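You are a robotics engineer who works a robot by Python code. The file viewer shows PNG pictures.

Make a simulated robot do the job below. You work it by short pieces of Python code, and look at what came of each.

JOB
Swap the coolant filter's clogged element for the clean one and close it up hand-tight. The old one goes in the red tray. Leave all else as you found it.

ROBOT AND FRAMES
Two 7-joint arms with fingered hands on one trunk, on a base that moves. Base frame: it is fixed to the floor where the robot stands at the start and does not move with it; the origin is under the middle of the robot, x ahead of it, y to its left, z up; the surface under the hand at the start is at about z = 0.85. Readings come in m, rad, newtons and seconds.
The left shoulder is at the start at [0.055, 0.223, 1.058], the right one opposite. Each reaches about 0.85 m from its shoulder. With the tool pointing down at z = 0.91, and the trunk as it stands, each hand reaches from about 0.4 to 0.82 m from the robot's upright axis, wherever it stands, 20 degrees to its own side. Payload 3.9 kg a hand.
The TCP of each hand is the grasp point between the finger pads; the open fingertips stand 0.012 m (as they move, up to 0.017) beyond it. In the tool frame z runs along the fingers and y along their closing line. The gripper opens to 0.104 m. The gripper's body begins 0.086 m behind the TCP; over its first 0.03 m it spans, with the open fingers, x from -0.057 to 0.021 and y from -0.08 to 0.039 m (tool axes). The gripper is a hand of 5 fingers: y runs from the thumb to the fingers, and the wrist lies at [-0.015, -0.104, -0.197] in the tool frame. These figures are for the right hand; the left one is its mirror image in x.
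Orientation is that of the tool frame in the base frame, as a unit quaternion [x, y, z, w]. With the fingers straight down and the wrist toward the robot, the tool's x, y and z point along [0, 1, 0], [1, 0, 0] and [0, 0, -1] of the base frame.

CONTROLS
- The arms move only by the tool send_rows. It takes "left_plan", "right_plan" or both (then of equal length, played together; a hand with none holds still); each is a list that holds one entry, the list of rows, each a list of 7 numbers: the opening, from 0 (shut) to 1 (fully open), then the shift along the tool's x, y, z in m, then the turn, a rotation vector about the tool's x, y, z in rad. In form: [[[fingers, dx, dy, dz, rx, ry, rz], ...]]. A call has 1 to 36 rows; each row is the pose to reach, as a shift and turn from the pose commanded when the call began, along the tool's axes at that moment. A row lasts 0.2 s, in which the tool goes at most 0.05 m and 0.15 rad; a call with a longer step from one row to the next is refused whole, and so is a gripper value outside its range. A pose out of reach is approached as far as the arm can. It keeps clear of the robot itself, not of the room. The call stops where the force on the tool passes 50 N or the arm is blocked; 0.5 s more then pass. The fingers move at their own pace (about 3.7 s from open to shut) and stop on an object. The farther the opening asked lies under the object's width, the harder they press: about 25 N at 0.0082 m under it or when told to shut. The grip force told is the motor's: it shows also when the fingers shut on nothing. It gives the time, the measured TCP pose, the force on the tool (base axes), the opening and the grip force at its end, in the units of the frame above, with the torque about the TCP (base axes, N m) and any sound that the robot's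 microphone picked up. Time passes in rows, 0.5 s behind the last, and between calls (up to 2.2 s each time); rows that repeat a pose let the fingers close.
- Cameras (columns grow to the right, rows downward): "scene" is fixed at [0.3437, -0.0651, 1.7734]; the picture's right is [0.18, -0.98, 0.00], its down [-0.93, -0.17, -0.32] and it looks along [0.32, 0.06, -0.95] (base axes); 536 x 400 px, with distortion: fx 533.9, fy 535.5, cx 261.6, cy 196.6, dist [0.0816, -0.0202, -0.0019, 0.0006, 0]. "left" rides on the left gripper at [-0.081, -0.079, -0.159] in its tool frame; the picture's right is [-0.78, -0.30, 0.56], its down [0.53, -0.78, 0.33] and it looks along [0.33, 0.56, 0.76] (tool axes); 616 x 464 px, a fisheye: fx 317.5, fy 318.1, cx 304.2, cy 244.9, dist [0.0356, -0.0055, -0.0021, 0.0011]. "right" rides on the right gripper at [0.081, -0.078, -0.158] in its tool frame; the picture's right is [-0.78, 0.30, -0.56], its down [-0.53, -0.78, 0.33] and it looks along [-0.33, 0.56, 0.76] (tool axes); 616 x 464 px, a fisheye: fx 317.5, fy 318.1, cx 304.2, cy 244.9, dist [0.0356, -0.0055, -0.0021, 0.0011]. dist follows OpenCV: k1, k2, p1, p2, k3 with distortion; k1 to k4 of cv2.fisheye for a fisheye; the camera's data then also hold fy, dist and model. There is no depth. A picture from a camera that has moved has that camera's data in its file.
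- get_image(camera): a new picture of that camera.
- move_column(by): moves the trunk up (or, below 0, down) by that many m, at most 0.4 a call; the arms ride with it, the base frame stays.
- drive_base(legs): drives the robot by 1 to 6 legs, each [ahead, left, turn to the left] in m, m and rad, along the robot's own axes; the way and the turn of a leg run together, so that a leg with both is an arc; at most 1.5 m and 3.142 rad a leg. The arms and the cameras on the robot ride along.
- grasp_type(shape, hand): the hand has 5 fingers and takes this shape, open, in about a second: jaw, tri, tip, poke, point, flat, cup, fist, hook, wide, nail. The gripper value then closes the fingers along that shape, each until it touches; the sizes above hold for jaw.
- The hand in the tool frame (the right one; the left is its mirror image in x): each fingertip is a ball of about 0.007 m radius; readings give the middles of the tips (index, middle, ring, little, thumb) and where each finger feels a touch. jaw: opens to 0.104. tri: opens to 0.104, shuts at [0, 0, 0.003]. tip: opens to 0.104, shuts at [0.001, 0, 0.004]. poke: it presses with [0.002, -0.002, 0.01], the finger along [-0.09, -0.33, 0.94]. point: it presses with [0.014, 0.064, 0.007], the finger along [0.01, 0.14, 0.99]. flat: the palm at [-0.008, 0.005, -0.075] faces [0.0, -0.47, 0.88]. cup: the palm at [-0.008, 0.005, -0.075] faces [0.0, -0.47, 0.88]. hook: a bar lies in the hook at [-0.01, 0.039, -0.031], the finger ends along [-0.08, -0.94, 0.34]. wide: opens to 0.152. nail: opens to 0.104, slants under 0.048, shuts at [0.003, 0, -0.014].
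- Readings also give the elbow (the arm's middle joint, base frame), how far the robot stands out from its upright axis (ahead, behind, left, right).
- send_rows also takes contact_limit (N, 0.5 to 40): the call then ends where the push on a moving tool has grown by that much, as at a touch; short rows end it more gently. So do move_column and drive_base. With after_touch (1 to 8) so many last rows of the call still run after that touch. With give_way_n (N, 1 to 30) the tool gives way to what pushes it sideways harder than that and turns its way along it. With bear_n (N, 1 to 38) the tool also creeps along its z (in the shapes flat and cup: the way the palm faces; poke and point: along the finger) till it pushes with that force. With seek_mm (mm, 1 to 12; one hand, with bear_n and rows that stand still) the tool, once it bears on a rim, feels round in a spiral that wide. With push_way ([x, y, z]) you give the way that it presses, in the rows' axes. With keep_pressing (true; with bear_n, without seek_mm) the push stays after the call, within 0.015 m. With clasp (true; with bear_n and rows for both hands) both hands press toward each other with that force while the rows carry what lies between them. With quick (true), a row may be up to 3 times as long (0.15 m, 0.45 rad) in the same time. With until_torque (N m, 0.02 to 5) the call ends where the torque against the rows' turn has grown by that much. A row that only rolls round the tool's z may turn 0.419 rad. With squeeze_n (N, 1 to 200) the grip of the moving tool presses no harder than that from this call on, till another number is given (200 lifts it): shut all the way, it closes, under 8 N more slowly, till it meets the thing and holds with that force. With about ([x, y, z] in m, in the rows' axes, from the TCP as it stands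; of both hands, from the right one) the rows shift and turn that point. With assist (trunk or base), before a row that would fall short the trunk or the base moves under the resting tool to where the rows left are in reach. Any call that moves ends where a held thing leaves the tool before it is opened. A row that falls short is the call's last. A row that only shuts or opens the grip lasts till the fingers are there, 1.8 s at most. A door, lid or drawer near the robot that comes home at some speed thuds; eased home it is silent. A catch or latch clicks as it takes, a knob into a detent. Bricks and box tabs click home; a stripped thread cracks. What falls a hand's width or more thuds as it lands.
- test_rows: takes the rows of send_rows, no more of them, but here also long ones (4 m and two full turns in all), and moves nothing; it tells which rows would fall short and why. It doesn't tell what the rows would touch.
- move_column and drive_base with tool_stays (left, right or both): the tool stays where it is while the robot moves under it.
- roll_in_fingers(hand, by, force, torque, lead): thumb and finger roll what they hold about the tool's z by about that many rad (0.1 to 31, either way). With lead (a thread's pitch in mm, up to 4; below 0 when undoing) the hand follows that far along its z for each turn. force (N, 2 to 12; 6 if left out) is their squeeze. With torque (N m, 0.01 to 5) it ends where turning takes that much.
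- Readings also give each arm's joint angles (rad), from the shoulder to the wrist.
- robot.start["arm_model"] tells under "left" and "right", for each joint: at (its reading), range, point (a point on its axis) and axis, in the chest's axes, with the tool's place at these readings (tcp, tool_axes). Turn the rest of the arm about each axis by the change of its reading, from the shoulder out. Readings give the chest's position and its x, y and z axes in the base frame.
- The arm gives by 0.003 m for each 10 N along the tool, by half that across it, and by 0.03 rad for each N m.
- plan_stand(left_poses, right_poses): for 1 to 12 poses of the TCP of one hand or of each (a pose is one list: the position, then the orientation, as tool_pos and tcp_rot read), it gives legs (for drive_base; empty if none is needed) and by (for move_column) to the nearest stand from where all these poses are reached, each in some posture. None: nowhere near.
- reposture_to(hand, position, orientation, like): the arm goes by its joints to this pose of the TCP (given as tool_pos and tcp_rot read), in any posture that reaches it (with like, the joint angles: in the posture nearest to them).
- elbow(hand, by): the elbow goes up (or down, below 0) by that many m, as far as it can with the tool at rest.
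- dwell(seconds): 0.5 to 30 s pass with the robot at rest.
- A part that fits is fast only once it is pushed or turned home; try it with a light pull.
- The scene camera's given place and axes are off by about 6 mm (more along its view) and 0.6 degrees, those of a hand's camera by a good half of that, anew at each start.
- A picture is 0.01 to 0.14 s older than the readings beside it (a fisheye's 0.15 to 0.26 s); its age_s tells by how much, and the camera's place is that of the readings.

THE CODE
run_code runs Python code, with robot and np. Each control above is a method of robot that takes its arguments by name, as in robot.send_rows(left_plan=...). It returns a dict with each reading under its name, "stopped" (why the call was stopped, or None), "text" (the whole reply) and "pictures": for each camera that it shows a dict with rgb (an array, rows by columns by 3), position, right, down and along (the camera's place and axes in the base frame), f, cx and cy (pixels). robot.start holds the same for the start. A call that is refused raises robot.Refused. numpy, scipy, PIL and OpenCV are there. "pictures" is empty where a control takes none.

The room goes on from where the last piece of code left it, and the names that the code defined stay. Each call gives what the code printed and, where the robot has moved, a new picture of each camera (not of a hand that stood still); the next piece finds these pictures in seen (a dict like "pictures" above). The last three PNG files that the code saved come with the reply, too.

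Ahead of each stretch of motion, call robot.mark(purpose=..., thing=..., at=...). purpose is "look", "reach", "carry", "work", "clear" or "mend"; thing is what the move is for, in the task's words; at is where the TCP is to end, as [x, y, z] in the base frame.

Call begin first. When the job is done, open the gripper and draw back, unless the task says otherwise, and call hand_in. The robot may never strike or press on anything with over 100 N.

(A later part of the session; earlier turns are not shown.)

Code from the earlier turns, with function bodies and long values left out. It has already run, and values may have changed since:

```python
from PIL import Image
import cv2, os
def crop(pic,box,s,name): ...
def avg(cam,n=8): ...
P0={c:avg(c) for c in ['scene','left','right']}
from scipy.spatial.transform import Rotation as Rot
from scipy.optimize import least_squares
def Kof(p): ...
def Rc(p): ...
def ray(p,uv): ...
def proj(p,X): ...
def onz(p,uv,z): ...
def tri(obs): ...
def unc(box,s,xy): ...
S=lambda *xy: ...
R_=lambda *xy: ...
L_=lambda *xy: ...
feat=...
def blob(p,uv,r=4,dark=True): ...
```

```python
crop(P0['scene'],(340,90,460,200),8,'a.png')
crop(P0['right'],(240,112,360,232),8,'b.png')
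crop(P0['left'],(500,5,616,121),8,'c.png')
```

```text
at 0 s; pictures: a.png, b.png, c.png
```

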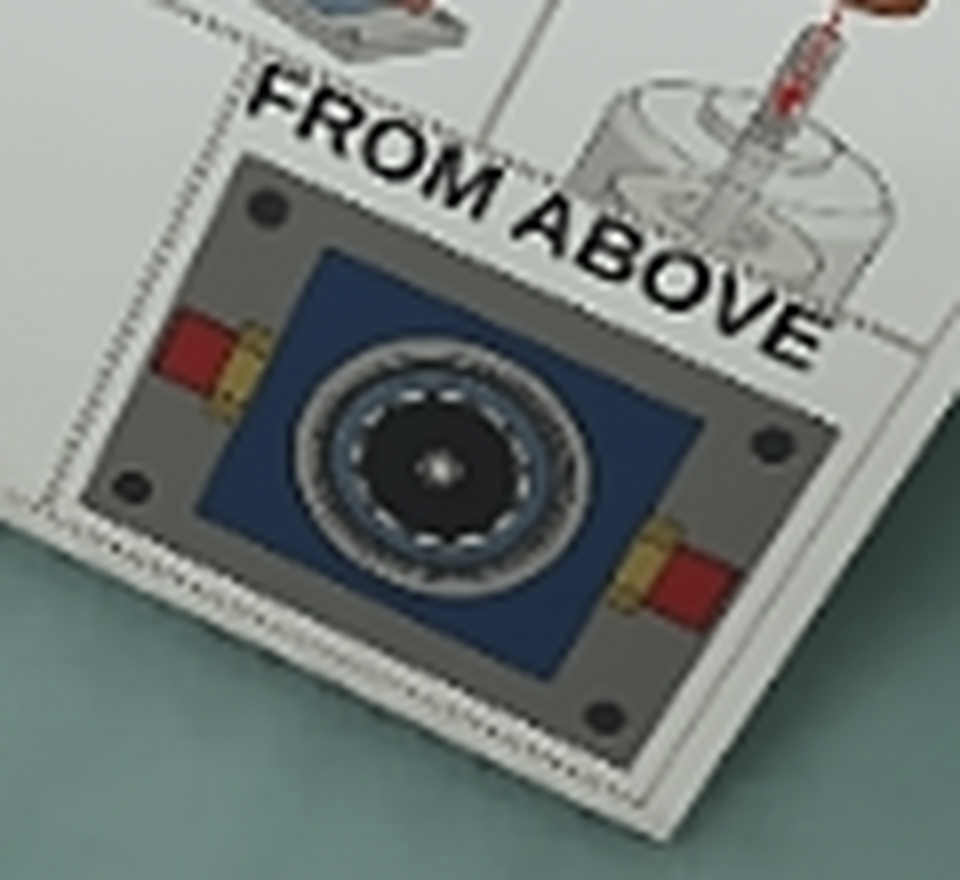

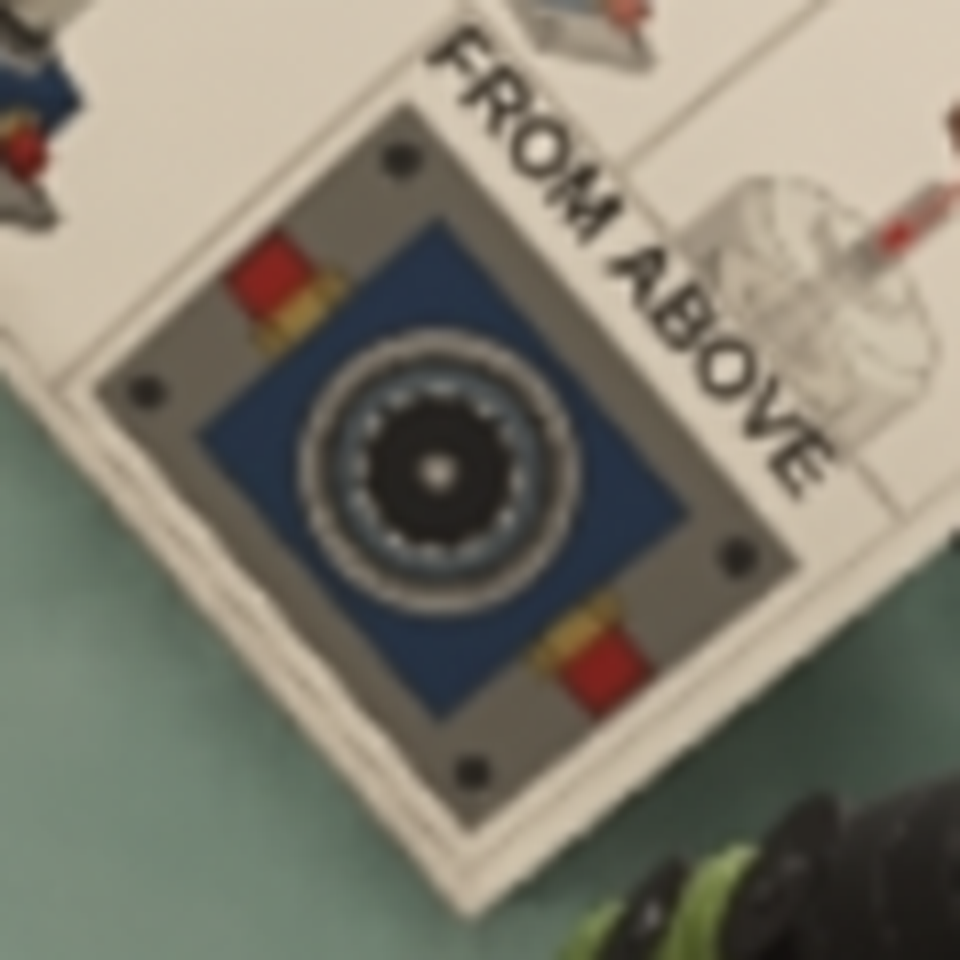

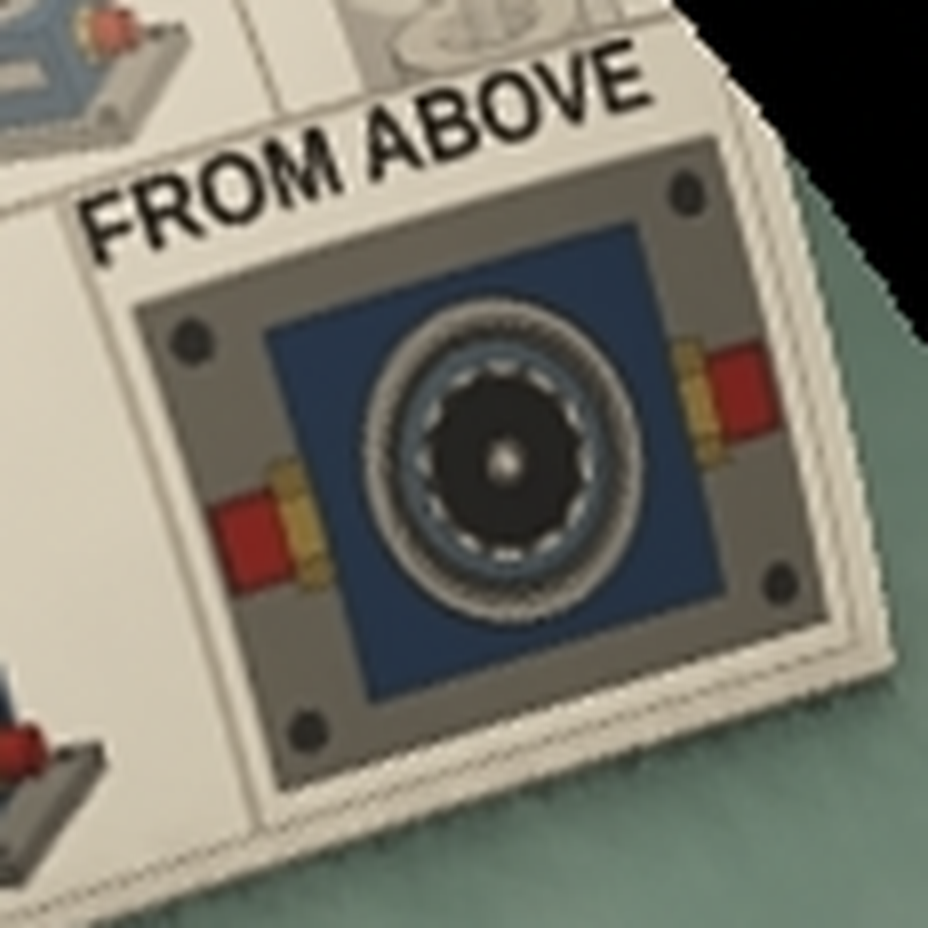

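```python
VIEWS={'s0':('scene',P0['scene']),'r0':('right',P0['right']),'l0':('left',P0['left'])}
OBS=[]  # view, name, uv, sigma
def add(v,n,uv,s=0.3,b=None):
    if b: uv=blob(VIEWS[v][1],uv,r=b)
    OBS.append((v,n,np.array(uv,float),s))
for k in ['scrNL','scrNR','scrFR','scrFL']:
    for v,uv in zip(['s0','r0','l0'],feat[k]):
        if uv:
            if (k,v) in [('scrFR','l0'),('scrFL','s0')]: add(v,k,uv,0.5)
            else: add(v,k,uv,0.2,4)
for k in ['knobtop','cNL','cNR','cFR','cFL']:
    for v,uv in zip(['s0','r0','l0'],feat[k]):
        if uv: add(v,k,uv,0.3 if k=='knobtop' else 0.5)
for v,bx,pts in [('s0',(340,90),[(267,208),(773,443),(605,718),(131,488),(440,467),(665,845)]),('r0',(240,112),[(400,159),(738,557),(472,773),(146,392),(437,470),(467,922)]),('l0',(500,5),[(191,341),(687,193),(780,582),(308,732),(505,462),(895,663)])]:
    for n,xy in zip(['dTL','dTR','dBR','dBL','dC','cardBR'],pts): add(v,n,unc(bx,8,xy),0.25 if n!='cardBR' else 0.7)
for v,bx,pts in [('s0',(335,255),[(287,189),(125,522),(477,715),(478,383)]),('r0',(175,260),[(448,152),(159,432),(463,753),(655,354)])]:
    for n,xy in zip(['pFL','pNL','pNR','newtop'],pts): add(v,n,unc(bx,9,xy),0.25)
# card knob icons
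for v,uv in [('s0',unc((210,0),4,(295,244))),('r0',unc((160,0),4,(302,215))),('l0',unc((295,0),4,(465,297)))]: add(v,'icon',uv,0.5)
for v,uv in [('s0',unc((210,0),4,(198,308))),('r0',unc((160,0),4,(184,244))),('l0',unc((295,0),4,(435,447)))]: add(v,'icon2',uv,0.5)
for v,uv in [('s0',unc((210,0),4,(56,388))),('r0',unc((160,0),4,(18,285))),('l0',unc((295,0),4,(384,659)))]: add(v,'cardBL',uv,0.7)
for v,uv in [('s0',unc((210,0),4,(1106,272))),('r0',unc((160,0),4,(961,517)))]: add(v,'icon3',uv,0.5)
for v,uv in [('s0',unc((210,0),4,(1239,188))),('r0',unc((160,0),4,(1072,498)))]: add(v,'cardTR',uv,0.7)
CAL={c:np.zeros(6) for c in ['scene','left','right']}
def corr(p,c,d=None):
    d=CAL[c] if d is None else d
    R=Rc(p); q=dict(p); q['position']=np.array(p['position'])+R@d[:3]
    R2=R@Rot.from_rotvec(d[3:]).as_matrix(); q['right'],q['down'],q['along']=R2.T; return q
def structured(g):
    cx,cy,yaw,a,b,z,A,B,Z,kz,px,py,pyaw,pa,pz,nz=g
    out={}
    def pt(c,yw,u,v,z): return np.array([c[0]+u*np.cos(yw)-v*np.sin(yw),c[1]+u*np.sin(yw)+v*np.cos(yw),z])
    for n,(su,sv) in {'NL':(-1,1),'NR':(-1,-1),'FR':(1,-1),'FL':(1,1)}.items():
        out['scr'+n]=pt((cx,cy),yaw,su*a,sv*b,z); out['c'+n]=pt((cx,cy),yaw,su*A,sv*B,Z); out['p'+n]=pt((px,py),pyaw,su*pa,sv*pa,pz)
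    out['knobtop']=np.array([cx,cy,kz])
    return out
G0=np.array([.59,.004,-.32,.045,.066,.842,.055,.076,.84,1.029,.46,-.21,-.32,.04,.84,.93])
def BA(verbose=True):
    global PT,G,VC
    st=structured(G0); free=sorted({o[1] for o in OBS if o[1] not in st and sum(q[1]==o[1] for q in OBS)>1})
    X0=[tri([(VIEWS[o[0]][1],o[2]) for o in OBS if o[1]==n])[0] for n in free]
    vs=[v for v in VIEWS if VIEWS[v][0]!='scene']; cams=['scene','left','right']
    x0=np.r_[np.zeros(18),G0,np.zeros(6*len(vs)),np.ravel(X0)]
    def un(x):
        cal=dict(zip(cams,x[:18].reshape(3,6))); g=x[18:34]; vd=dict(zip(vs,x[34:34+6*len(vs)].reshape(-1,6)))
        pts=structured(g); pts.update(zip(free,x[34+6*len(vs):].reshape(-1,3))); return cal,g,vd,pts
    def res(x):
        cal,g,vd,pts=un(x); r=[]
        for v,(c,p) in VIEWS.items():
            ob=[o for o in OBS if o[0]==v and o[1] in pts]
            if not ob: continue
            q=corr(p,c,cal[c]+vd.get(v,0))
            r.append(((proj(q,[pts[o[1]] for o in ob])-[o[2] for o in ob])/np.array([o[3] for o in ob])[:,None]).ravel())
        r.append(cal['scene']/[.004,.004,.008,.007,.007,.007])
        for c in cams[1:]: r.append(cal[c]/[.0022,.0022,.004,.004,.004,.004])
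        for v in vs: r.append(vd[v]/[.0003,.0003,.0003,.001,.001,.001])
        r.append([(g[5]-g[14])/.003])
        return np.concatenate(r)
    s=least_squares(res,x0,x_scale=1e-3,loss='soft_l1',f_scale=2.5)
    cal,G,vd,PT=un(s.x); CAL.update(cal); sd=np.sqrt(np.diag(np.linalg.pinv(s.jac.T@s.jac)))
    VC={v:corr(p,c,cal[c]+vd.get(v,0)) for v,(c,p) in VIEWS.items()}
    print('cost',s.cost,len(s.fun)-len(x0))
    for i,c in enumerate(cams): print(c,cal[c],'sd',sd[6*i:6*i+6])
    print('G',G,'\nsd',sd[18:34])
    if verbose:
        for n in free: print(n,PT[n])
    for o in OBS:
        if o[1] in PT:
            e=proj(VC[o[0]],PT[o[1]])[0]-o[2]
            if np.linalg.norm(e)>2.5*o[3]: print('out',o[0],o[1],e)
BA()
```

```text
cost 11.35686911627495 75
scene [ 0.0059 -0.0034 -0.0078  0.0014  0.0006 -0.0018] sd [0.0025 0.0025 0.0054 0.0023 0.0023 0.0028]
left [ 0.0012 -0.0005 -0.0007 -0.0016  0.0002  0.0054] sd [0.002  0.0017 0.0031 0.0024 0.0019 0.0025]
right [-0.003  -0.0005 -0.0036  0.0039  0.0001 -0.0013] sd [0.0019 0.0019 0.0026 0.0031 0.002  0.0025]
G [ 0.5853  0.0063 -0.3147  0.0444  0.0646  0.8496  0.0548  0.0749  0.8485  1.0349  0.5038 -0.2433 -0.3157  0.0363  0.8485  1.1247] 
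sd [0.003  0.0018 0.0031 0.0005 0.0008 0.0065 0.0007 0.0009 0.0066 0.0045 0.0026 0.0032 0.0045 0.0005 0.0068 0.    ]
cardBL [0.85   0.0995 0.8429]
cardBR [ 0.7179 -0.3036  0.8446]
cardTR [ 0.8628 -0.3503  1.1085]
dBL [ 0.7743 -0.1695  0.8655]
dBR [ 0.7374 -0.2821  0.866 ]
dC [ 0.7755 -0.2324  0.9003]
dTL [ 0.8129 -0.182   0.936 ]
dTR [ 0.7764 -0.2949  0.9359]
icon [ 0.8799 -0.0102  0.9559]
icon2 [0.8675 0.0317 0.9112]
icon3 [ 0.8476 -0.3205  1.0701]
newtop [ 0.504  -0.2436  0.931 ]
at 0 s; pictures: none, as the robot has not moved
```

```python
def circ(c,r,z,n=72):
    t=np.linspace(0,2*np.pi,n,endpoint=False); return np.c_[c[0]+r*np.cos(t),c[1]+r*np.sin(t),np.full(n,z)]
COL=[(255,0,0),(0,255,0),(0,200,255),(255,255,0),(255,0,255),(255,140,0),(255,255,255),(120,120,255)]
def over(p,box,s,name,curves=[],gamma=1.0):
    im=Image.fromarray(p['rgb']).crop(box); im=np.array(im.resize((int(im.width*s),int(im.height*s)),Image.BICUBIC))
    if gamma!=1: im=(255*(im/255.)**gamma).astype(np.uint8)
    im=np.ascontiguousarray(im)
    for i,X in enumerate(curves):
        for u,v in proj(p,X):
            cv2.circle(im,(int(round((u-box[0]+.5)*s-.5)),int(round((v-box[1]+.5)*s-.5))),1,COL[i%8],-1)
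    Image.fromarray(im).save(name)
AX=G[:2].copy()
cur=[circ(AX,.020,1.035),circ(AX,.020,1.019),circ(AX,.012,1.006),circ(AX,.029,.995),circ(AX,.023,.974),circ(AX,.038,.900)]
over(VC['s0'],(205,175,285,255),13,'a.png',cur,.7)
over(VC['r0'],(80,72,170,192),10,'b.png',cur,.7)
over(VC['l0'],(495,155,585,285),9,'c.png',cur,.7)
for uv in [(165,30),(377,107),(305,257),(75,168)]: print('tray rim',onz(VC['s0'],unc((0,0),2.4,uv),0.88))
print(tri([(VC['s0'],unc((0,0),2.4,(377,107))),(VC['l0'],unc((0,0),2.2,(667,395))),(VC['r0'],unc((0,0),2.2,(301,32)))]))
print('edge',[onz(VC['s0'],unc((0,0),2.4,uv),0.844) for uv in [(0,548),(712,959)]])
```

```text
tray rim [0.9539 0.4322 0.88  ]
tray rim [0.9178 0.2449 0.88  ]
tray rim [0.7753 0.2671 0.88  ]
tray rim [0.8158 0.4638 0.88  ]
(array([0.9197, 0.2477, 0.8743]), [[-0.6, 0.6], [-0.5, -0.3], [0.6, 0.3]])
edge [array([0.5143, 0.4368, 0.844 ]), array([ 0.3286, -0.1326,  0.844 ])]
at 0 s; pictures: a.png, b.png, c.png
```

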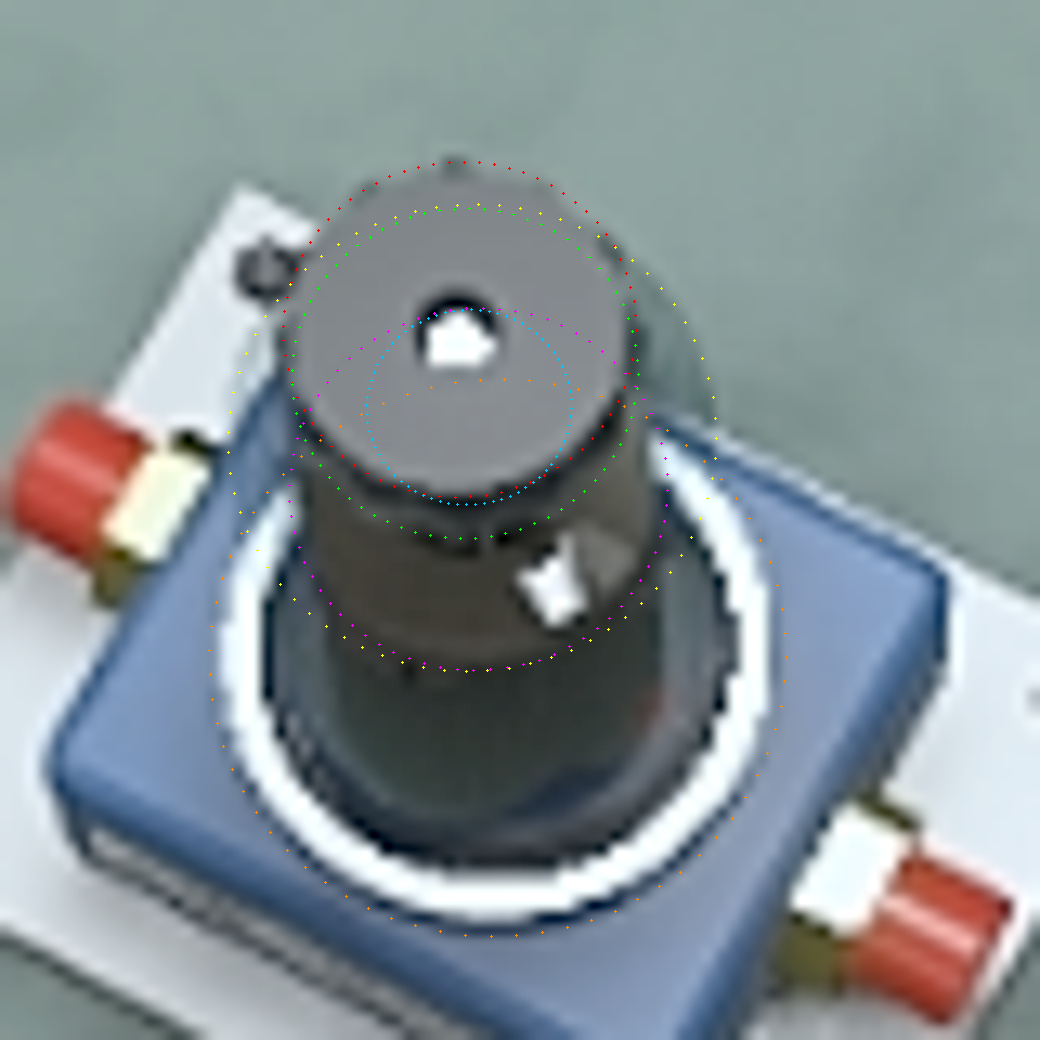

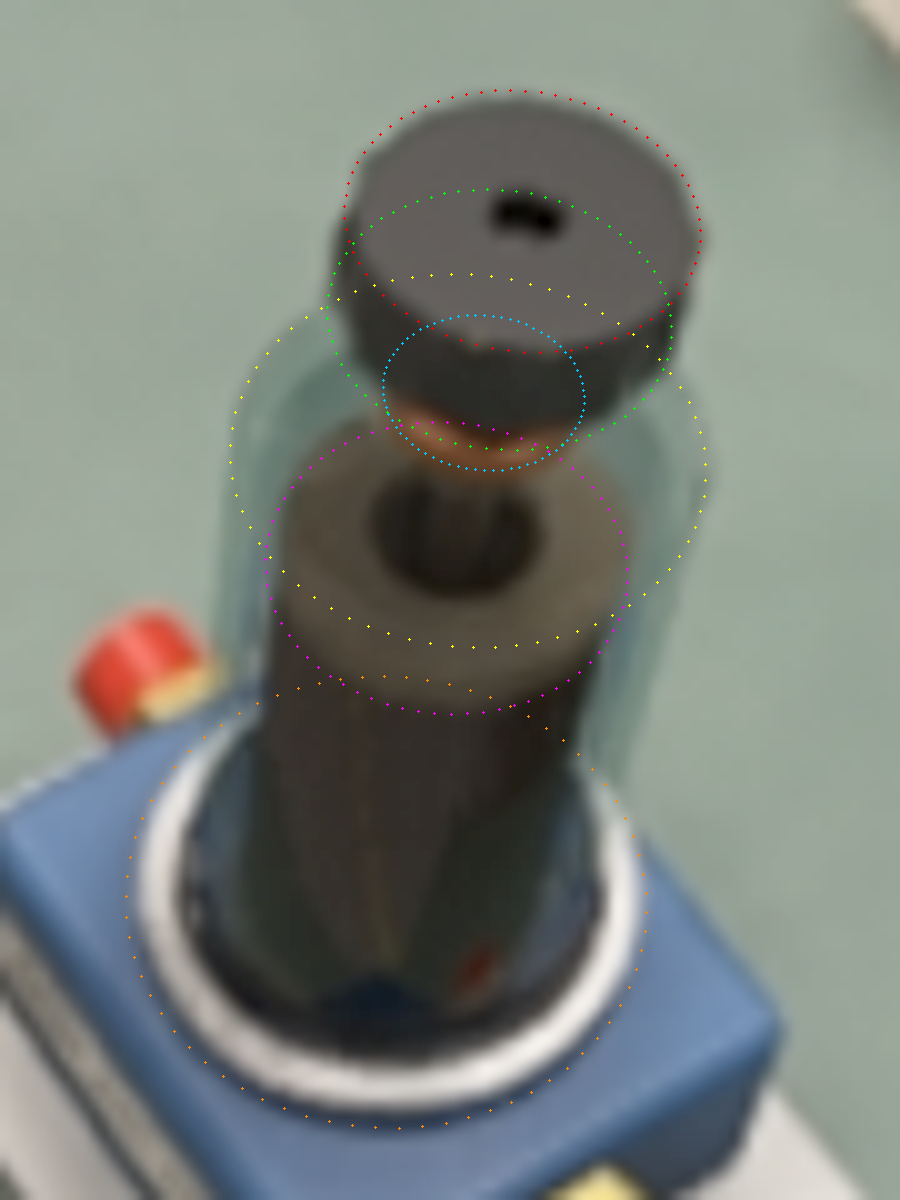

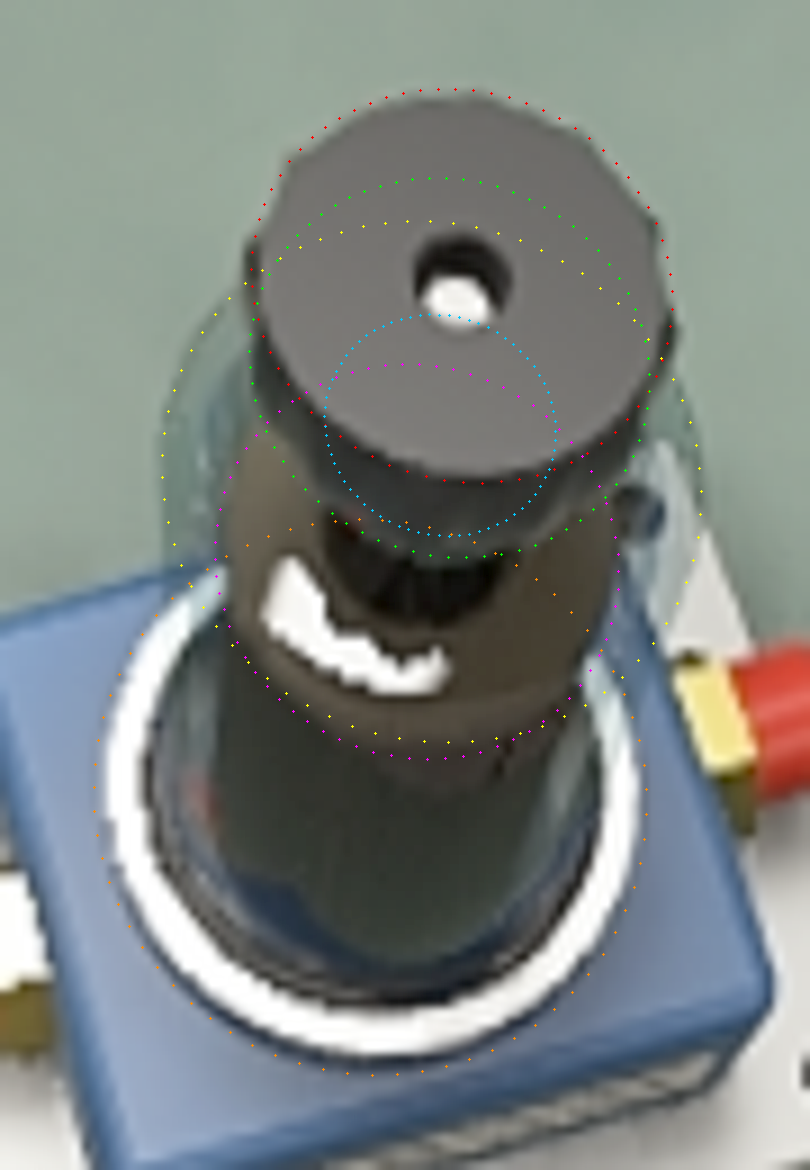

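```python
ST=dict(robot.start)
def upd(r):
    ST.update({k:v for k,v in r.items() if k!='pictures'}); return r
def pose(h): return np.array(ST[h+'_tool_pos'],float),Rot.from_quat(ST[h+'_tcp_rot'])
RD=Rot.from_matrix(np.array([[0,1,0],[1,0,0],[0,0,-1.]]).T)
def down(yaw): return Rot.from_euler('z',yaw,degrees=True)*RD
def side_left(yaw,pitch):
    R=Rot.from_matrix(np.array([[0,0,-1.],[0,1,0],[1,0,0]]).T)
    return Rot.from_euler('z',yaw,degrees=True)*Rot.from_euler('y',pitch,degrees=True)*R
def rel(h,p,R,g,base=None):
    p0,R0=base or pose(h)
    return [float(g)]+R0.inv().apply(np.array(p)-p0).tolist()+(R0.inv()*R).as_rotvec().tolist()
def test(h,wps):
    r=robot.test_rows(**{h+'_plan':[[rel(h,p,R,1) for p,R in wps]]}); return r['text']
for yaw in [0,20,40,60]:
    print(yaw,test('right',[((*AX,1.09),down(yaw)),((*AX,1.025),down(yaw)),((*AX,.98),down(yaw)),((*AX,1.15),down(yaw)),((.62,-.15,1.13),down(yaw)),((.62,-.15,.86),down(yaw)),((.504,-.243,1.0),down(yaw)),((.504,-.243,.91),down(yaw)),((.504,-.243,1.05),down(yaw)),((*AX,1.12),down(yaw))]))
for pit in [30,45,55]:
  for yaw in [-50,-70]:
    print(pit,yaw,test('left',[((.54,.10,1.05),side_left(yaw,pit)),((*AX,.96),side_left(yaw,pit)),((*AX,1.12),side_left(yaw,pit)),((.84,.33,1.0),side_left(-30,pit)),((.85,.33,.91),side_left(-30,pit))]))
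```

```text
0 every row is in reach
right fingertips at the last pose, as now bent (base frame): [[0.642, 0.013, 1.119], [0.643, -0.004, 1.118], [0.643, -0.021, 1.122], [0.641, -0.036, 1.141], [0.525, 0.007, 1.12]]
20 every row is in reach
right fingertips at the last pose, as now bent (base frame): [[0.637, 0.032, 1.119], [0.643, 0.017, 1.118], [0.649, 0.001, 1.122], [0.653, -0.014, 1.141], [0.529, -0.013, 1.12]]
40 right hand would fall short: row 5, 6, 7, 8, 9 (row 5: joint 7 at its end (1 is at the shoulder); short by 0.095 m and 0.0 rad; another posture of the arm reaches the last pose; with assist the robot looks for a place from which the rows are in reach)
right fingertips at the last pose, as now bent (base frame): [[0.625, 0.049, 1.119], [0.637, 0.036, 1.118], [0.647, 0.023, 1.122], [0.656, 0.011, 1.141], [0.539, -0.031, 1.12]]
60 right hand would fall short: row 1, 2, 3, 4, 5, 6, 7, 8, 9, 10 (row 1: joint 7 at its end (1 is at the shoulder); short by 0.045 m and 0.175 rad; another posture of the arm reaches the last pose; with assist the robot looks for a place from which the rows are in reach)
right fingertips at the last pose, as now bent (base frame): [[0.608, 0.06, 1.119], [0.623, 0.052, 1.118], [0.638, 0.044, 1.122], [0.65, 0.035, 1.141], [0.555, -0.044, 1.12]]
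30 -50 every row is in reach
left fingertips at the last pose, as now bent (base frame): [[0.883, 0.377, 0.914], [0.877, 0.381, 0.899], [0.867, 0.388, 0.886], [0.844, 0.397, 0.883], [0.821, 0.277, 0.91]]
30 -70 every row is in reach
left fingertips at the last pose, as now bent (base frame): [[0.883, 0.377, 0.914], [0.877, 0.381, 0.899], [0.867, 0.388, 0.886], [0.844, 0.397, 0.883], [0.821, 0.277, 0.91]]
45 -50 every row is in reach
left fingertips at the last pose, as now bent (base frame): [[0.883, 0.376, 0.913], [0.874, 0.383, 0.9], [0.862, 0.391, 0.891], [0.839, 0.4, 0.894], [0.82, 0.277, 0.909]]
45 -70 every row is in reach
left fingertips at the last pose, as now bent (base frame): [[0.883, 0.376, 0.913], [0.874, 0.383, 0.9], [0.862, 0.391, 0.891], [0.839, 0.4, 0.894], [0.82, 0.277, 0.909]]
55 -50 left hand would fall short: row 4, 5 (row 4: the arm is stretched; short by 0.005 m and 0.0 rad; the last pose is in reach with the trunk moved by -0.05 m; with assist the robot looks for a place from which the rows are in reach)
left fingertips at the last pose, as now bent (base frame): [[0.884, 0.376, 0.912], [0.872, 0.384, 0.901], [0.859, 0.393, 0.895], [0.837, 0.402, 0.902], [0.82, 0.277, 0.909]]
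55 -70 left hand would fall short: row 4, 5 (row 4: the arm is stretched; short by 0.008 m and 0.017 rad; the last pose is in reach with the trunk moved by -0.05 m; with assist the robot looks for a place from which the rows are in reach)
left fingertips at the last pose, as now bent (base frame): [[0.884, 0.376, 0.912], [0.872, 0.384, 0.901], [0.859, 0.393, 0.895], [0.837, 0.402, 0.902], [0.82, 0.277, 0.909]]
at 0 s; pictures: scene
```

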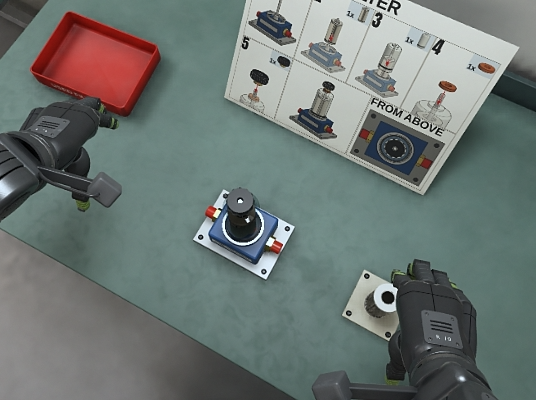

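```python
from scipy.spatial.transform import Slerp
from scipy.ndimage import gaussian_filter1d
GRIP={'left':1.0,'right':1.0}
CMD={h:pose(h) for h in ['left','right']}
def dense(h,wps,blend,v,w):
    pts=[CMD[h]]+[(np.array(p,float),R) for p,R in wps]
    s=[0]
    for a,b in zip(pts,pts[1:]): s.append(s[-1]+max(np.linalg.norm(b[0]-a[0]),(a[1].inv()*b[1]).magnitude()*v/w,1e-5))
    s=np.array(s); t=np.linspace(0,s[-1],400)
    Pp=np.array([np.interp(t,s,[q[0][i] for q in pts]) for i in range(3)]).T
    if blend>0 and len(pts)>2:
        E=np.r_[2*Pp[0]-Pp[:0:-1],Pp,2*Pp[-1]-Pp[-2::-1]]
        Pp=gaussian_filter1d(E,blend/(t[1]-t[0]),axis=0,truncate=2.5)[399:799]
    return t,Pp,Slerp(s,Rot.concatenate([q[1] for q in pts]))
def rows_for(h,wps,g=None,n=None,v=0.035,w=0.11,blend=0.012,gspan=(0,1)):
    t,Pp,sl=dense(h,wps,blend,v,w)
    n=n or max(2,int(np.ceil(t[-1]/v*1.35)))
    u=np.linspace(0,1,201); sp=np.clip(np.minimum(u,1-u)/0.25,0,1); cs=np.r_[0,np.cumsum((sp[1:]+sp[:-1])/2)]; cs/=cs[-1]
    g=GRIP[h] if g is None else g; out=[]
    for i in range(1,n+1):
        x=min(np.interp(i/n,u,cs)*t[-1],t[-1])
        f=np.clip((i/n-gspan[0])/(gspan[1]-gspan[0]),0,1)
        out.append(rel(h,[np.interp(x,t,Pp[:,k]) for k in range(3)],sl(x),GRIP[h]+(g-GRIP[h])*f,CMD[h]))
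    return out
def brief(r,hs):
    print('t',r.get('time_s'),'stopped:',r.get('stopped'))
    known=set(robot.start.keys())
    for h in hs:
        p,R=pose(h)
        print(h,'pos',p,'err',(p-CMD[h][0])*1000,'rot err',(R*CMD[h][1].inv()).as_rotvec(),'\n  F',r.get(h+'_force'),'T',r.get(h+'_torque'),'gap',r.get(h+'_finger_gap'),'grip',r.get(h+'_grip_force'),'q',r.get(h+'_joint angles'))
    for k in r:
        if k not in known: print('  ',k,':',r[k])
def send(plans,**kw):
    r=upd(robot.send_rows(**{h+'_plan':[rw] for h,rw in plans.items()},**kw))
    for h,rw in plans.items():
        GRIP[h]=rw[-1][0]
        if r['stopped'] or any(k in kw for k in ['bear_n','give_way_n']): CMD[h]=pose(h)
        else:
            p0,R0=CMD[h]; CMD[h]=(p0+R0.apply(rw[-1][1:4]),R0*Rot.from_rotvec(rw[-1][4:]))
    brief(r,plans); return r
def go(h,wps,g=None,n=None,v=0.035,w=0.11,blend=0.012,gspan=(0,1),hold=0,**kw):
    rw=rows_for(h,wps,g,n,v,w,blend,gspan); rw+= [rw[-1]]*hold
    return send({h:rw},**kw)
YAW=5
LREST=((.62,.155,.985),side_left(-90,30))
rl=rows_for('left',[LREST],n=14); rr=rows_for('right',[((*AX,1.068),down(YAW))],g=0.62,n=14)
print(robot.test_rows(left_plan=[rl],right_plan=[rr])['text'])
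print(test('left',[LREST,((*AX,.96),side_left(-90,30)),((*AX,1.12),side_left(-90,30)),((.84,.33,1.0),side_left(-30,30)),((.86,.34,.91),side_left(-30,30))]))
print(np.array(rr))
```

```text
every row is in reach
left fingertips at the last pose, as now bent (base frame): [[0.677, 0.149, 0.99], [0.678, 0.156, 0.975], [0.679, 0.168, 0.962], [0.676, 0.192, 0.958], [0.56, 0.153, 0.985]]
right fingertips at the last pose, as now bent (base frame): [[0.642, 0.018, 1.067], [0.644, 0.001, 1.066], [0.646, -0.016, 1.07], [0.645, -0.031, 1.089], [0.526, 0.002, 1.068]]
every row is in reach
left fingertips at the last pose, as now bent (base frame): [[0.893, 0.387, 0.914], [0.887, 0.391, 0.899], [0.877, 0.398, 0.886], [0.854, 0.407, 0.883], [0.831, 0.287, 0.91]]
[[ 0.9729  0.003   0.0021  0.001   0.     -0.     -0.0012]
 [ 0.9457  0.012   0.0083  0.0039  0.0001 -0.0001 -0.0048]
 [ 0.9186  0.027   0.0186  0.0088  0.0002 -0.0002 -0.0107]
 [ 0.8914  0.0472  0.0325  0.0155  0.0003 -0.0003 -0.0187]
 [ 0.8643  0.0682  0.047   0.0223  0.0005 -0.0004 -0.027 ]
 [ 0.8371  0.0891  0.0615  0.0292  0.0006 -0.0005 -0.0353]
 [ 0.81    0.1101  0.0759  0.0361  0.0007 -0.0007 -0.0436]
 [ 0.7829  0.1311  0.0904  0.0429  0.0009 -0.0008 -0.0519]
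 [ 0.7557  0.1521  0.1049  0.0498  0.001  -0.0009 -0.0603]
 [ 0.7286  0.173   0.1193  0.0567  0.0012 -0.0011 -0.0686]
 [ 0.7014  0.1932  0.1333  0.0633  0.0013 -0.0012 -0.0766]
 [ 0.6743  0.2082  0.1436  0.0682  0.0014 -0.0013 -0.0825]
 [ 0.6471  0.2172  0.1498  0.0711  0.0015 -0.0013 -0.0861]
 [ 0.62    0.2202  0.1519  0.0721  0.0015 -0.0014 -0.0873]]
at 0 s; pictures: scene
```

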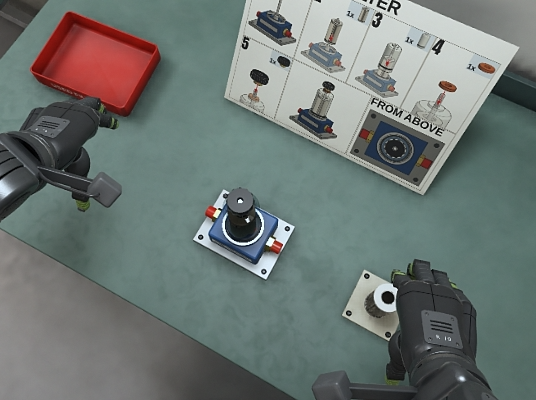

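```python
robot.mark(purpose='reach',thing="the coolant filter's knob",at=[float(AX[0]),float(AX[1]),1.031])
r=upd(robot.grasp_type(shape='tip',hand='right'))
r=send({'left':rl,'right':rr})
print(r['text'])
```

```text
t 5.0 stopped: None
left pos [0.6193 0.1536 0.986 ] err [-0.7 -1.4  1. ] rot err [-0.0009 -0.0021 -0.0037] 
  F [0.0, 0.6, -0.4] T [-0.01, -0.02, 0.01] gap 0.1037 grip 0.1 q [1.079, 0.691, -0.461, 1.583, 1.435, -1.07, 0.831]
right pos [0.5829 0.0067 1.0695] err [-2.3668  0.3817  1.5   ] rot err [-0.0029  0.0027 -0.0038] 
  F [-0.2, -0.9, -0.2] T [-0.03, 0.02, -0.03] gap 0.065 grip 0.0 q [2.058, 0.227, -1.374, 1.358, -1.873, 1.581, -2.115]
   left joints allow a turn about the tool's z of : [1.745, -2.094]
   right joints allow a turn about the tool's z of : [1.222, -0.698]
time_s: 5.0
left_tool_pos: [0.6193, 0.1536, 0.986]
left_tcp_rot: [0.614, 0.611, -0.354, 0.354]
left_force: [0.0, 0.6, -0.4]
left_torque: [-0.01, -0.02, 0.01]
left_finger_gap: 0.1037
left_grip_force: 0.1
left_shape: jaw
left_fingertips: [[-0.0054, 0.0579, 0.0026], [0.0106, 0.0587, 0.0041], [0.027, 0.0599, 0.0003], [0.0428, 0.0578, -0.0188], [-0.0006, -0.0591, 0.0017]]
left_joint angles: [1.079, 0.691, -0.461, 1.583, 1.435, -1.07, 0.831]
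left_elbow: [0.2741, 0.4253, 0.9188]
right_tool_pos: [0.5829, 0.0067, 1.0695]
right_tcp_rot: [0.677, 0.736, -0.002, 0.0]
right_force: [-0.2, -0.9, -0.2]
right_torque: [-0.03, 0.02, -0.03]
right_finger_gap: 0.065
right_grip_force: 0.0
right_shape: tip
right_fingertips: [[0.0003, 0.039, 0.0036], [-0.0093, -0.005, -0.0474], [-0.0252, -0.0067, -0.0551], [-0.037, -0.0089, -0.0618], [0.0004, -0.04, 0.0027]]
right_joint angles: [2.058, 0.227, -1.374, 1.358, -1.873, 1.581, -2.115]
right_elbow: [0.3558, -0.2766, 1.1689]
left joints allow a turn about the tool's z of: [1.745, -2.094]
right joints allow a turn about the tool's z of: [1.222, -0.698]
trunk travel left (down, up): [-0.182, 0.21]
robot x, y, heading: [-0.0022, 0.003, 0.003]
stands out: [0.696, 0.42, 0.504, 0.347]
chest position: [0.0175, 0.0017, 1.0642]
chest axes: [[0.9875, -0.0002, -0.1576], [0.0, 1.0, -0.0011], [0.1576, 0.0011, 0.9875]]
at 5 s; pictures: scene, right, left
```

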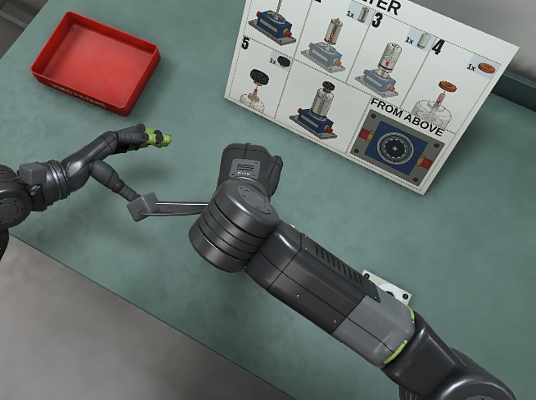

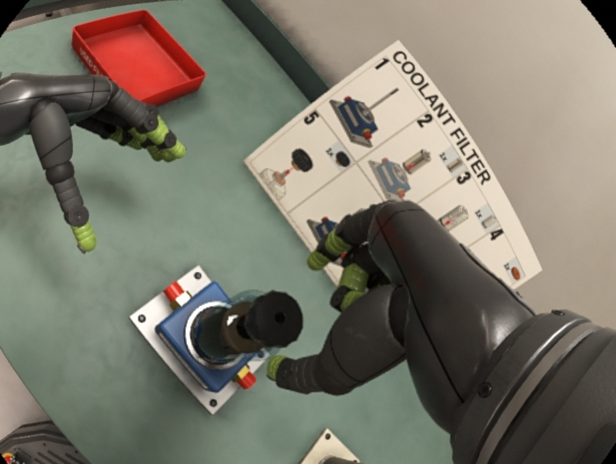

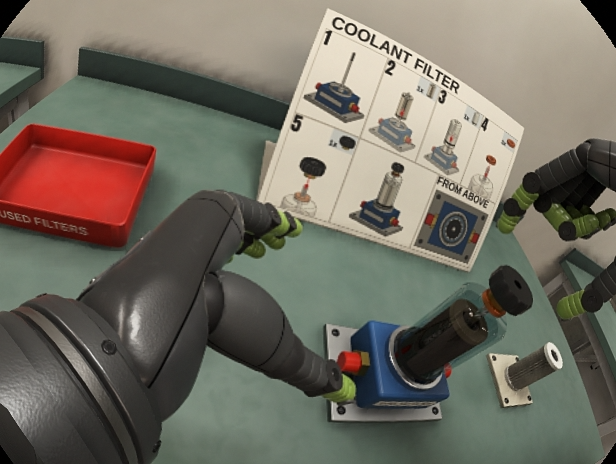

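```python
def snap(n=6):
    out={}
    for c in ['left','right']:
        out[c]=avg(c,n)
    r=robot.get_image(camera='scene'); out['scene']=r['pictures']['scene']
    return out
r=robot.get_image(camera='left'); print(r['text'])
P1=snap()
for c in ['left','right']: print(P1[c]['position'],seen[c]['position'])
crop(P1['left'],(315,250,575,430),5,'a.png')
crop(P1['right'],(120,255,370,464),5,'b.png')
crop(P1['left'],(250,0,530,280),4,'c.png')
```

```text
taken
[0.5417 0.2501 1.1365] [0.5417 0.2501 1.1365]
[0.5019 0.082  1.2285] [0.5019 0.082  1.2285]
at 5 s; pictures: a.png, b.png, c.png
```

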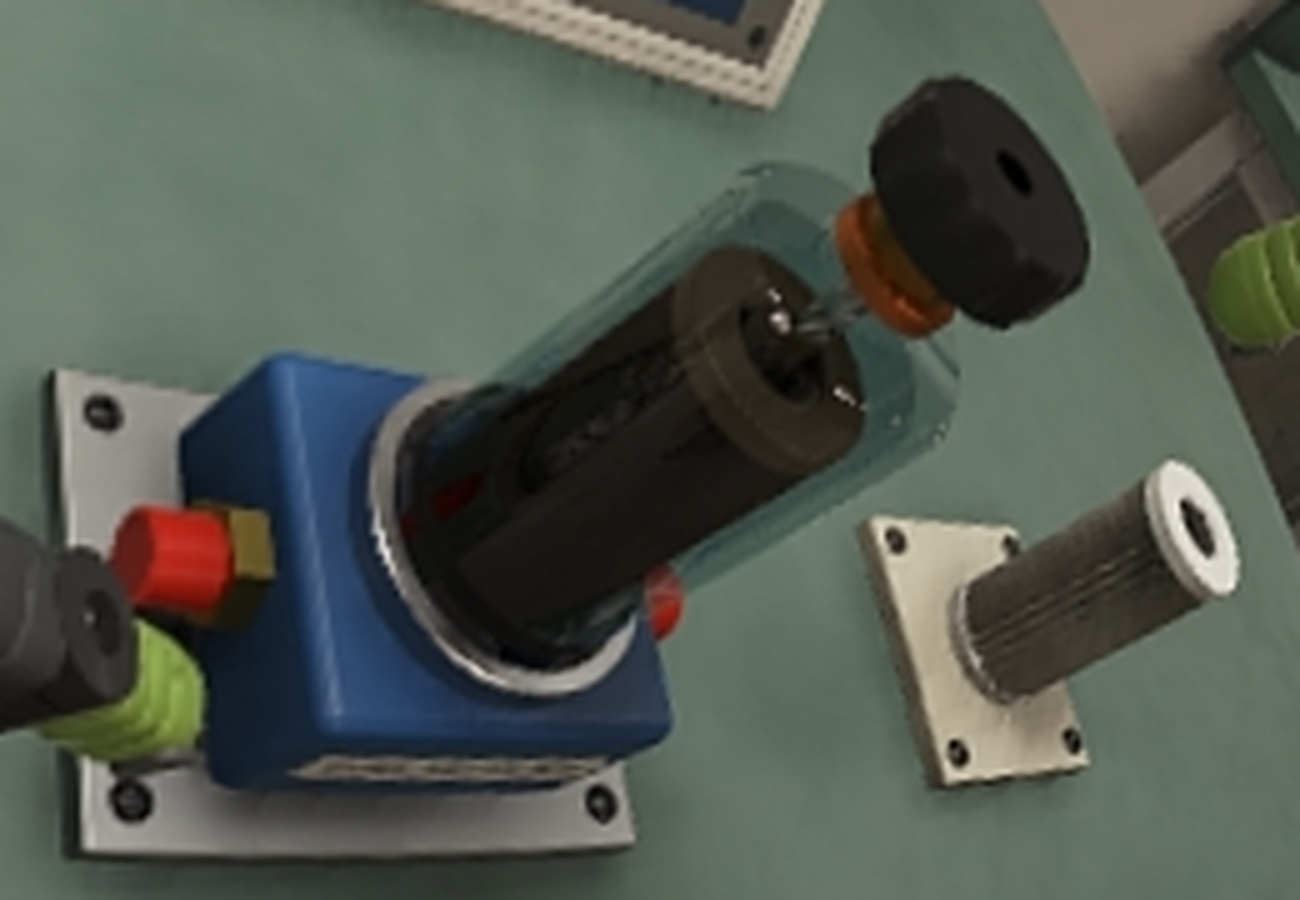

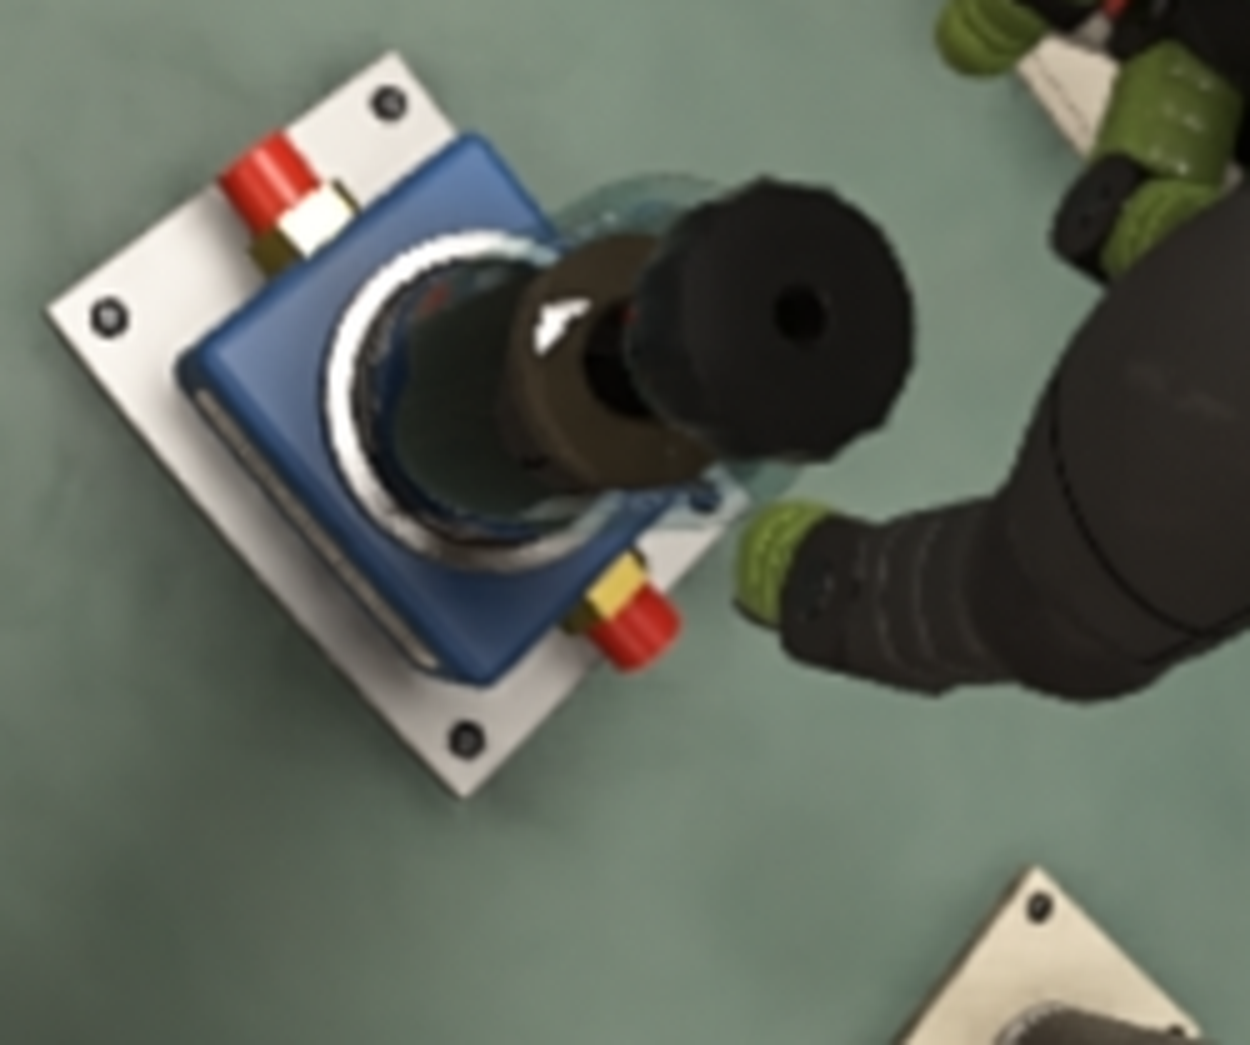

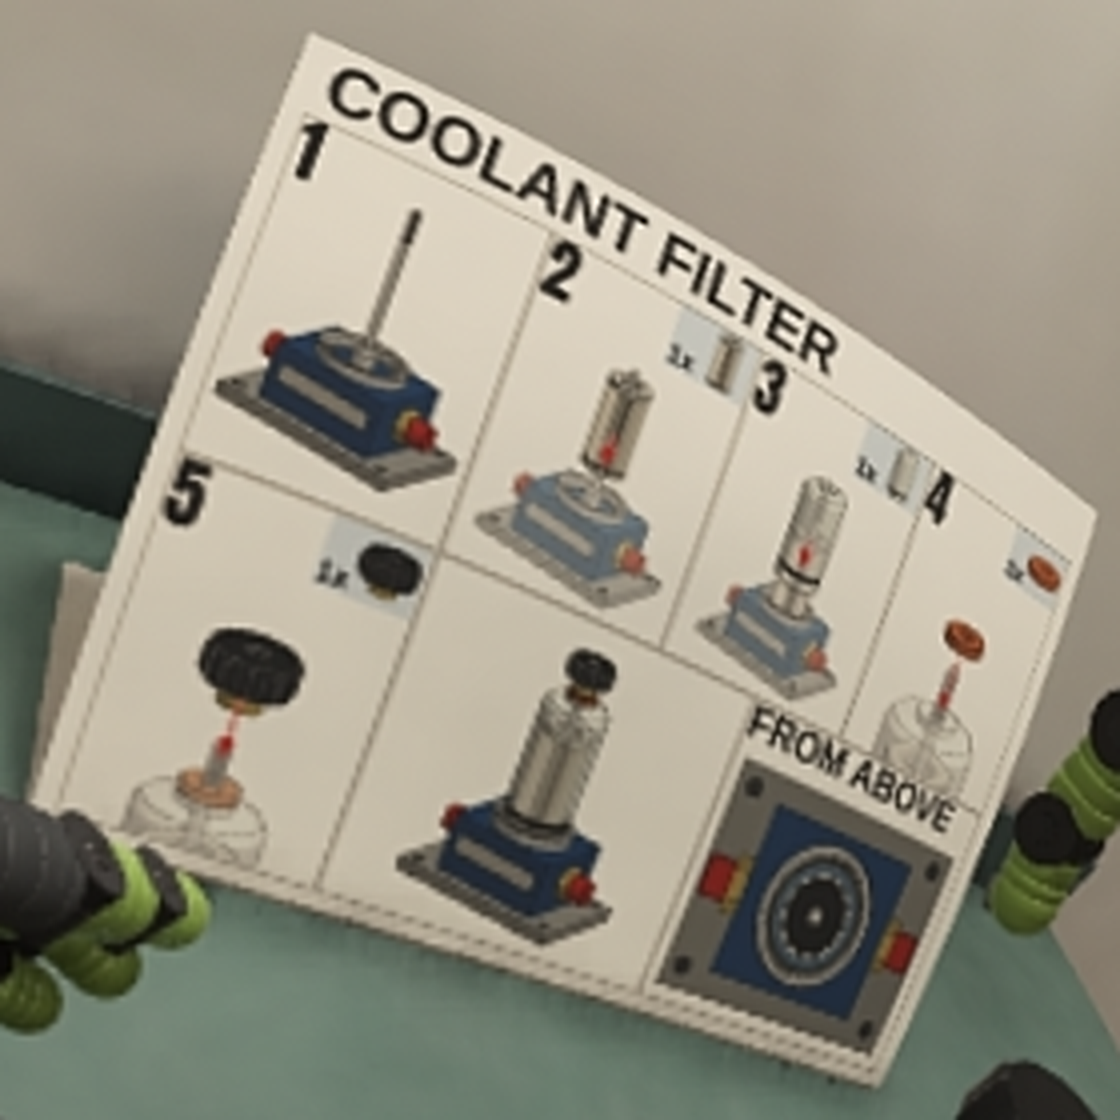

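```python
VIEWS['l1']=('left',P1['left']); VIEWS['r1']=('right',P1['right'])
A=lambda *xy:unc((315,250),5,xy); B=lambda *xy:unc((120,255),5,xy); C=lambda *xy:unc((250,0),4,xy)
for n,uv,s in [('scrFL',A(103,412),.3),('scrNL',A(131,800),.3),('scrNR',A(601,803),.3),('cFL',A(56,368),.5),('cNL',A(83,851),.5),('cNR',A(636,843),.5),('knobtop',A(1014,172),.3),
 ('pFL',A(895,539),.3),('pNL',A(957,751),.3),('pNR',A(1073,740),.3),('newtop',A(1197,527),.3),('cardBR',A(772,110),.7),
 ('dTL',C(753,785),.3),('dTR',C(932,872),.3),('dBR',C(866,1029),.3),('dBL',C(682,964),.3),('dC',C(814,915),.3),('icon',C(388,568),.5),('icon2',C(251,665),.5),('icon3',C(1044,573),.5),('cardTR',C(1098,513),.7),('cardTL',C(311,31),.7)]: add('l1',n,uv,s)
for n,uv,s in [('scrFL',B(388,102),.25),('scrNL',B(109,317),.25),('scrNR',B(466,740),.25),('scrFR',B(704,497),.5),('cFL',B(394,49),.5),('cNL',B(46,309),.5),('cNR',B(464,798),.5),('knobtop',B(801,313),.3),('pFL',B(1039,906),.3)]: add('r1',n,uv,s)
add('r1','cardBL',(243.7,161),1); add('r1','cardTL',(399,40),1); add('r1','cardTR',(541.5,270),1)
add('r1','icon3',(517,273),.7,None)
add('l0','cardTL',unc((295,0),4,(22,14)),.7)
BA()
AX=G[:2].copy(); kz=G[9]
cur=[circ(AX,.0195,kz),circ(AX,.0195,kz-.014),circ(AX,.012,kz-.022),circ(AX,.012,kz-.027),circ(AX,.029,kz-.036),circ(AX,.022,kz-.055),circ(AX,.036,kz-.135),circ(G[10:12],.022,PT['newtop'][2]),circ(G[10:12],.022,G[14])]
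over(VC['l1'],(380,255,570,400),7,'a.png',cur,.7)
over(VC['r1'],(170,270,330,390),7,'b.png',cur,.7)
def tips(h,idx=(0,4)):
    p,R=pose(h); return p+R.apply(np.array(ST[h+'_fingertips'])[list(idx)])
def ball(p,X,r=.007):
    d=X-p['position']; d/=np.linalg.norm(d); a=np.cross(d,[0,0,1.]); a/=np.linalg.norm(a); b=np.cross(d,a); t=np.linspace(0,6.283,40)[:,None]
    return X+r*(a*np.cos(t)+b*np.sin(t))
over(VC['l1'],(480,190,616,330),7,'c.png',[ball(VC['l1'],X) for X in tips('right')],.8)
```

```text
code6:61: RuntimeWarning: invalid value encountered in sqrt
  cal,G,vd,PT=un(s.x); CAL.update(cal); sd=np.sqrt(np.diag(np.linalg.pinv(s.jac.T@s.jac)))
cost 28.49029983042669 144
scene [ 0.0041 -0.0017 -0.0119  0.0025  0.     -0.0022] sd [0.0019 0.0022 0.002  0.0019 0.002  0.0015]
left [-0.0021  0.0003 -0.0092 -0.0018 -0.0013  0.0043] sd [0.001  0.0014 0.0013 0.0012 0.0016 0.0015]
right [-0.0014 -0.0023 -0.0117  0.0042  0.0009 -0.0025] sd [0.001  0.0014 0.0013 0.0014 0.0014 0.0014]
G [ 0.5806  0.0075 -0.3144  0.044   0.064   0.8621  0.0543  0.0743  0.8609  1.0454  0.5003 -0.2398 -0.315   0.036   0.8603  0.9606] 
sd [0.0019 0.0007 0.0017 0.0001 0.0002 0.0009 0.0002 0.0003 0.001  0.0007 0.0019 0.001  0.0035 0.0001 0.0011    nan]
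cardBL [0.8429 0.0999 0.8558]
cardBR [ 0.7126 -0.2997  0.8563]
cardTL [0.985  0.0537 1.1177]
cardTR [ 0.8555 -0.346   1.1178]
dBL [ 0.7679 -0.1665  0.878 ]
dBR [ 0.7315 -0.278   0.8785]
dC [ 0.7693 -0.2288  0.9123]
dTL [ 0.8065 -0.1789  0.9476]
dTR [ 0.7701 -0.2907  0.9475]
icon [ 0.8736 -0.0086  0.9662]
icon2 [0.8605 0.0329 0.923 ]
icon3 [ 0.8408 -0.3163  1.0803]
newtop [ 0.4999 -0.2398  0.9436]
at 5 s; pictures: a.png, b.png, c.png
```

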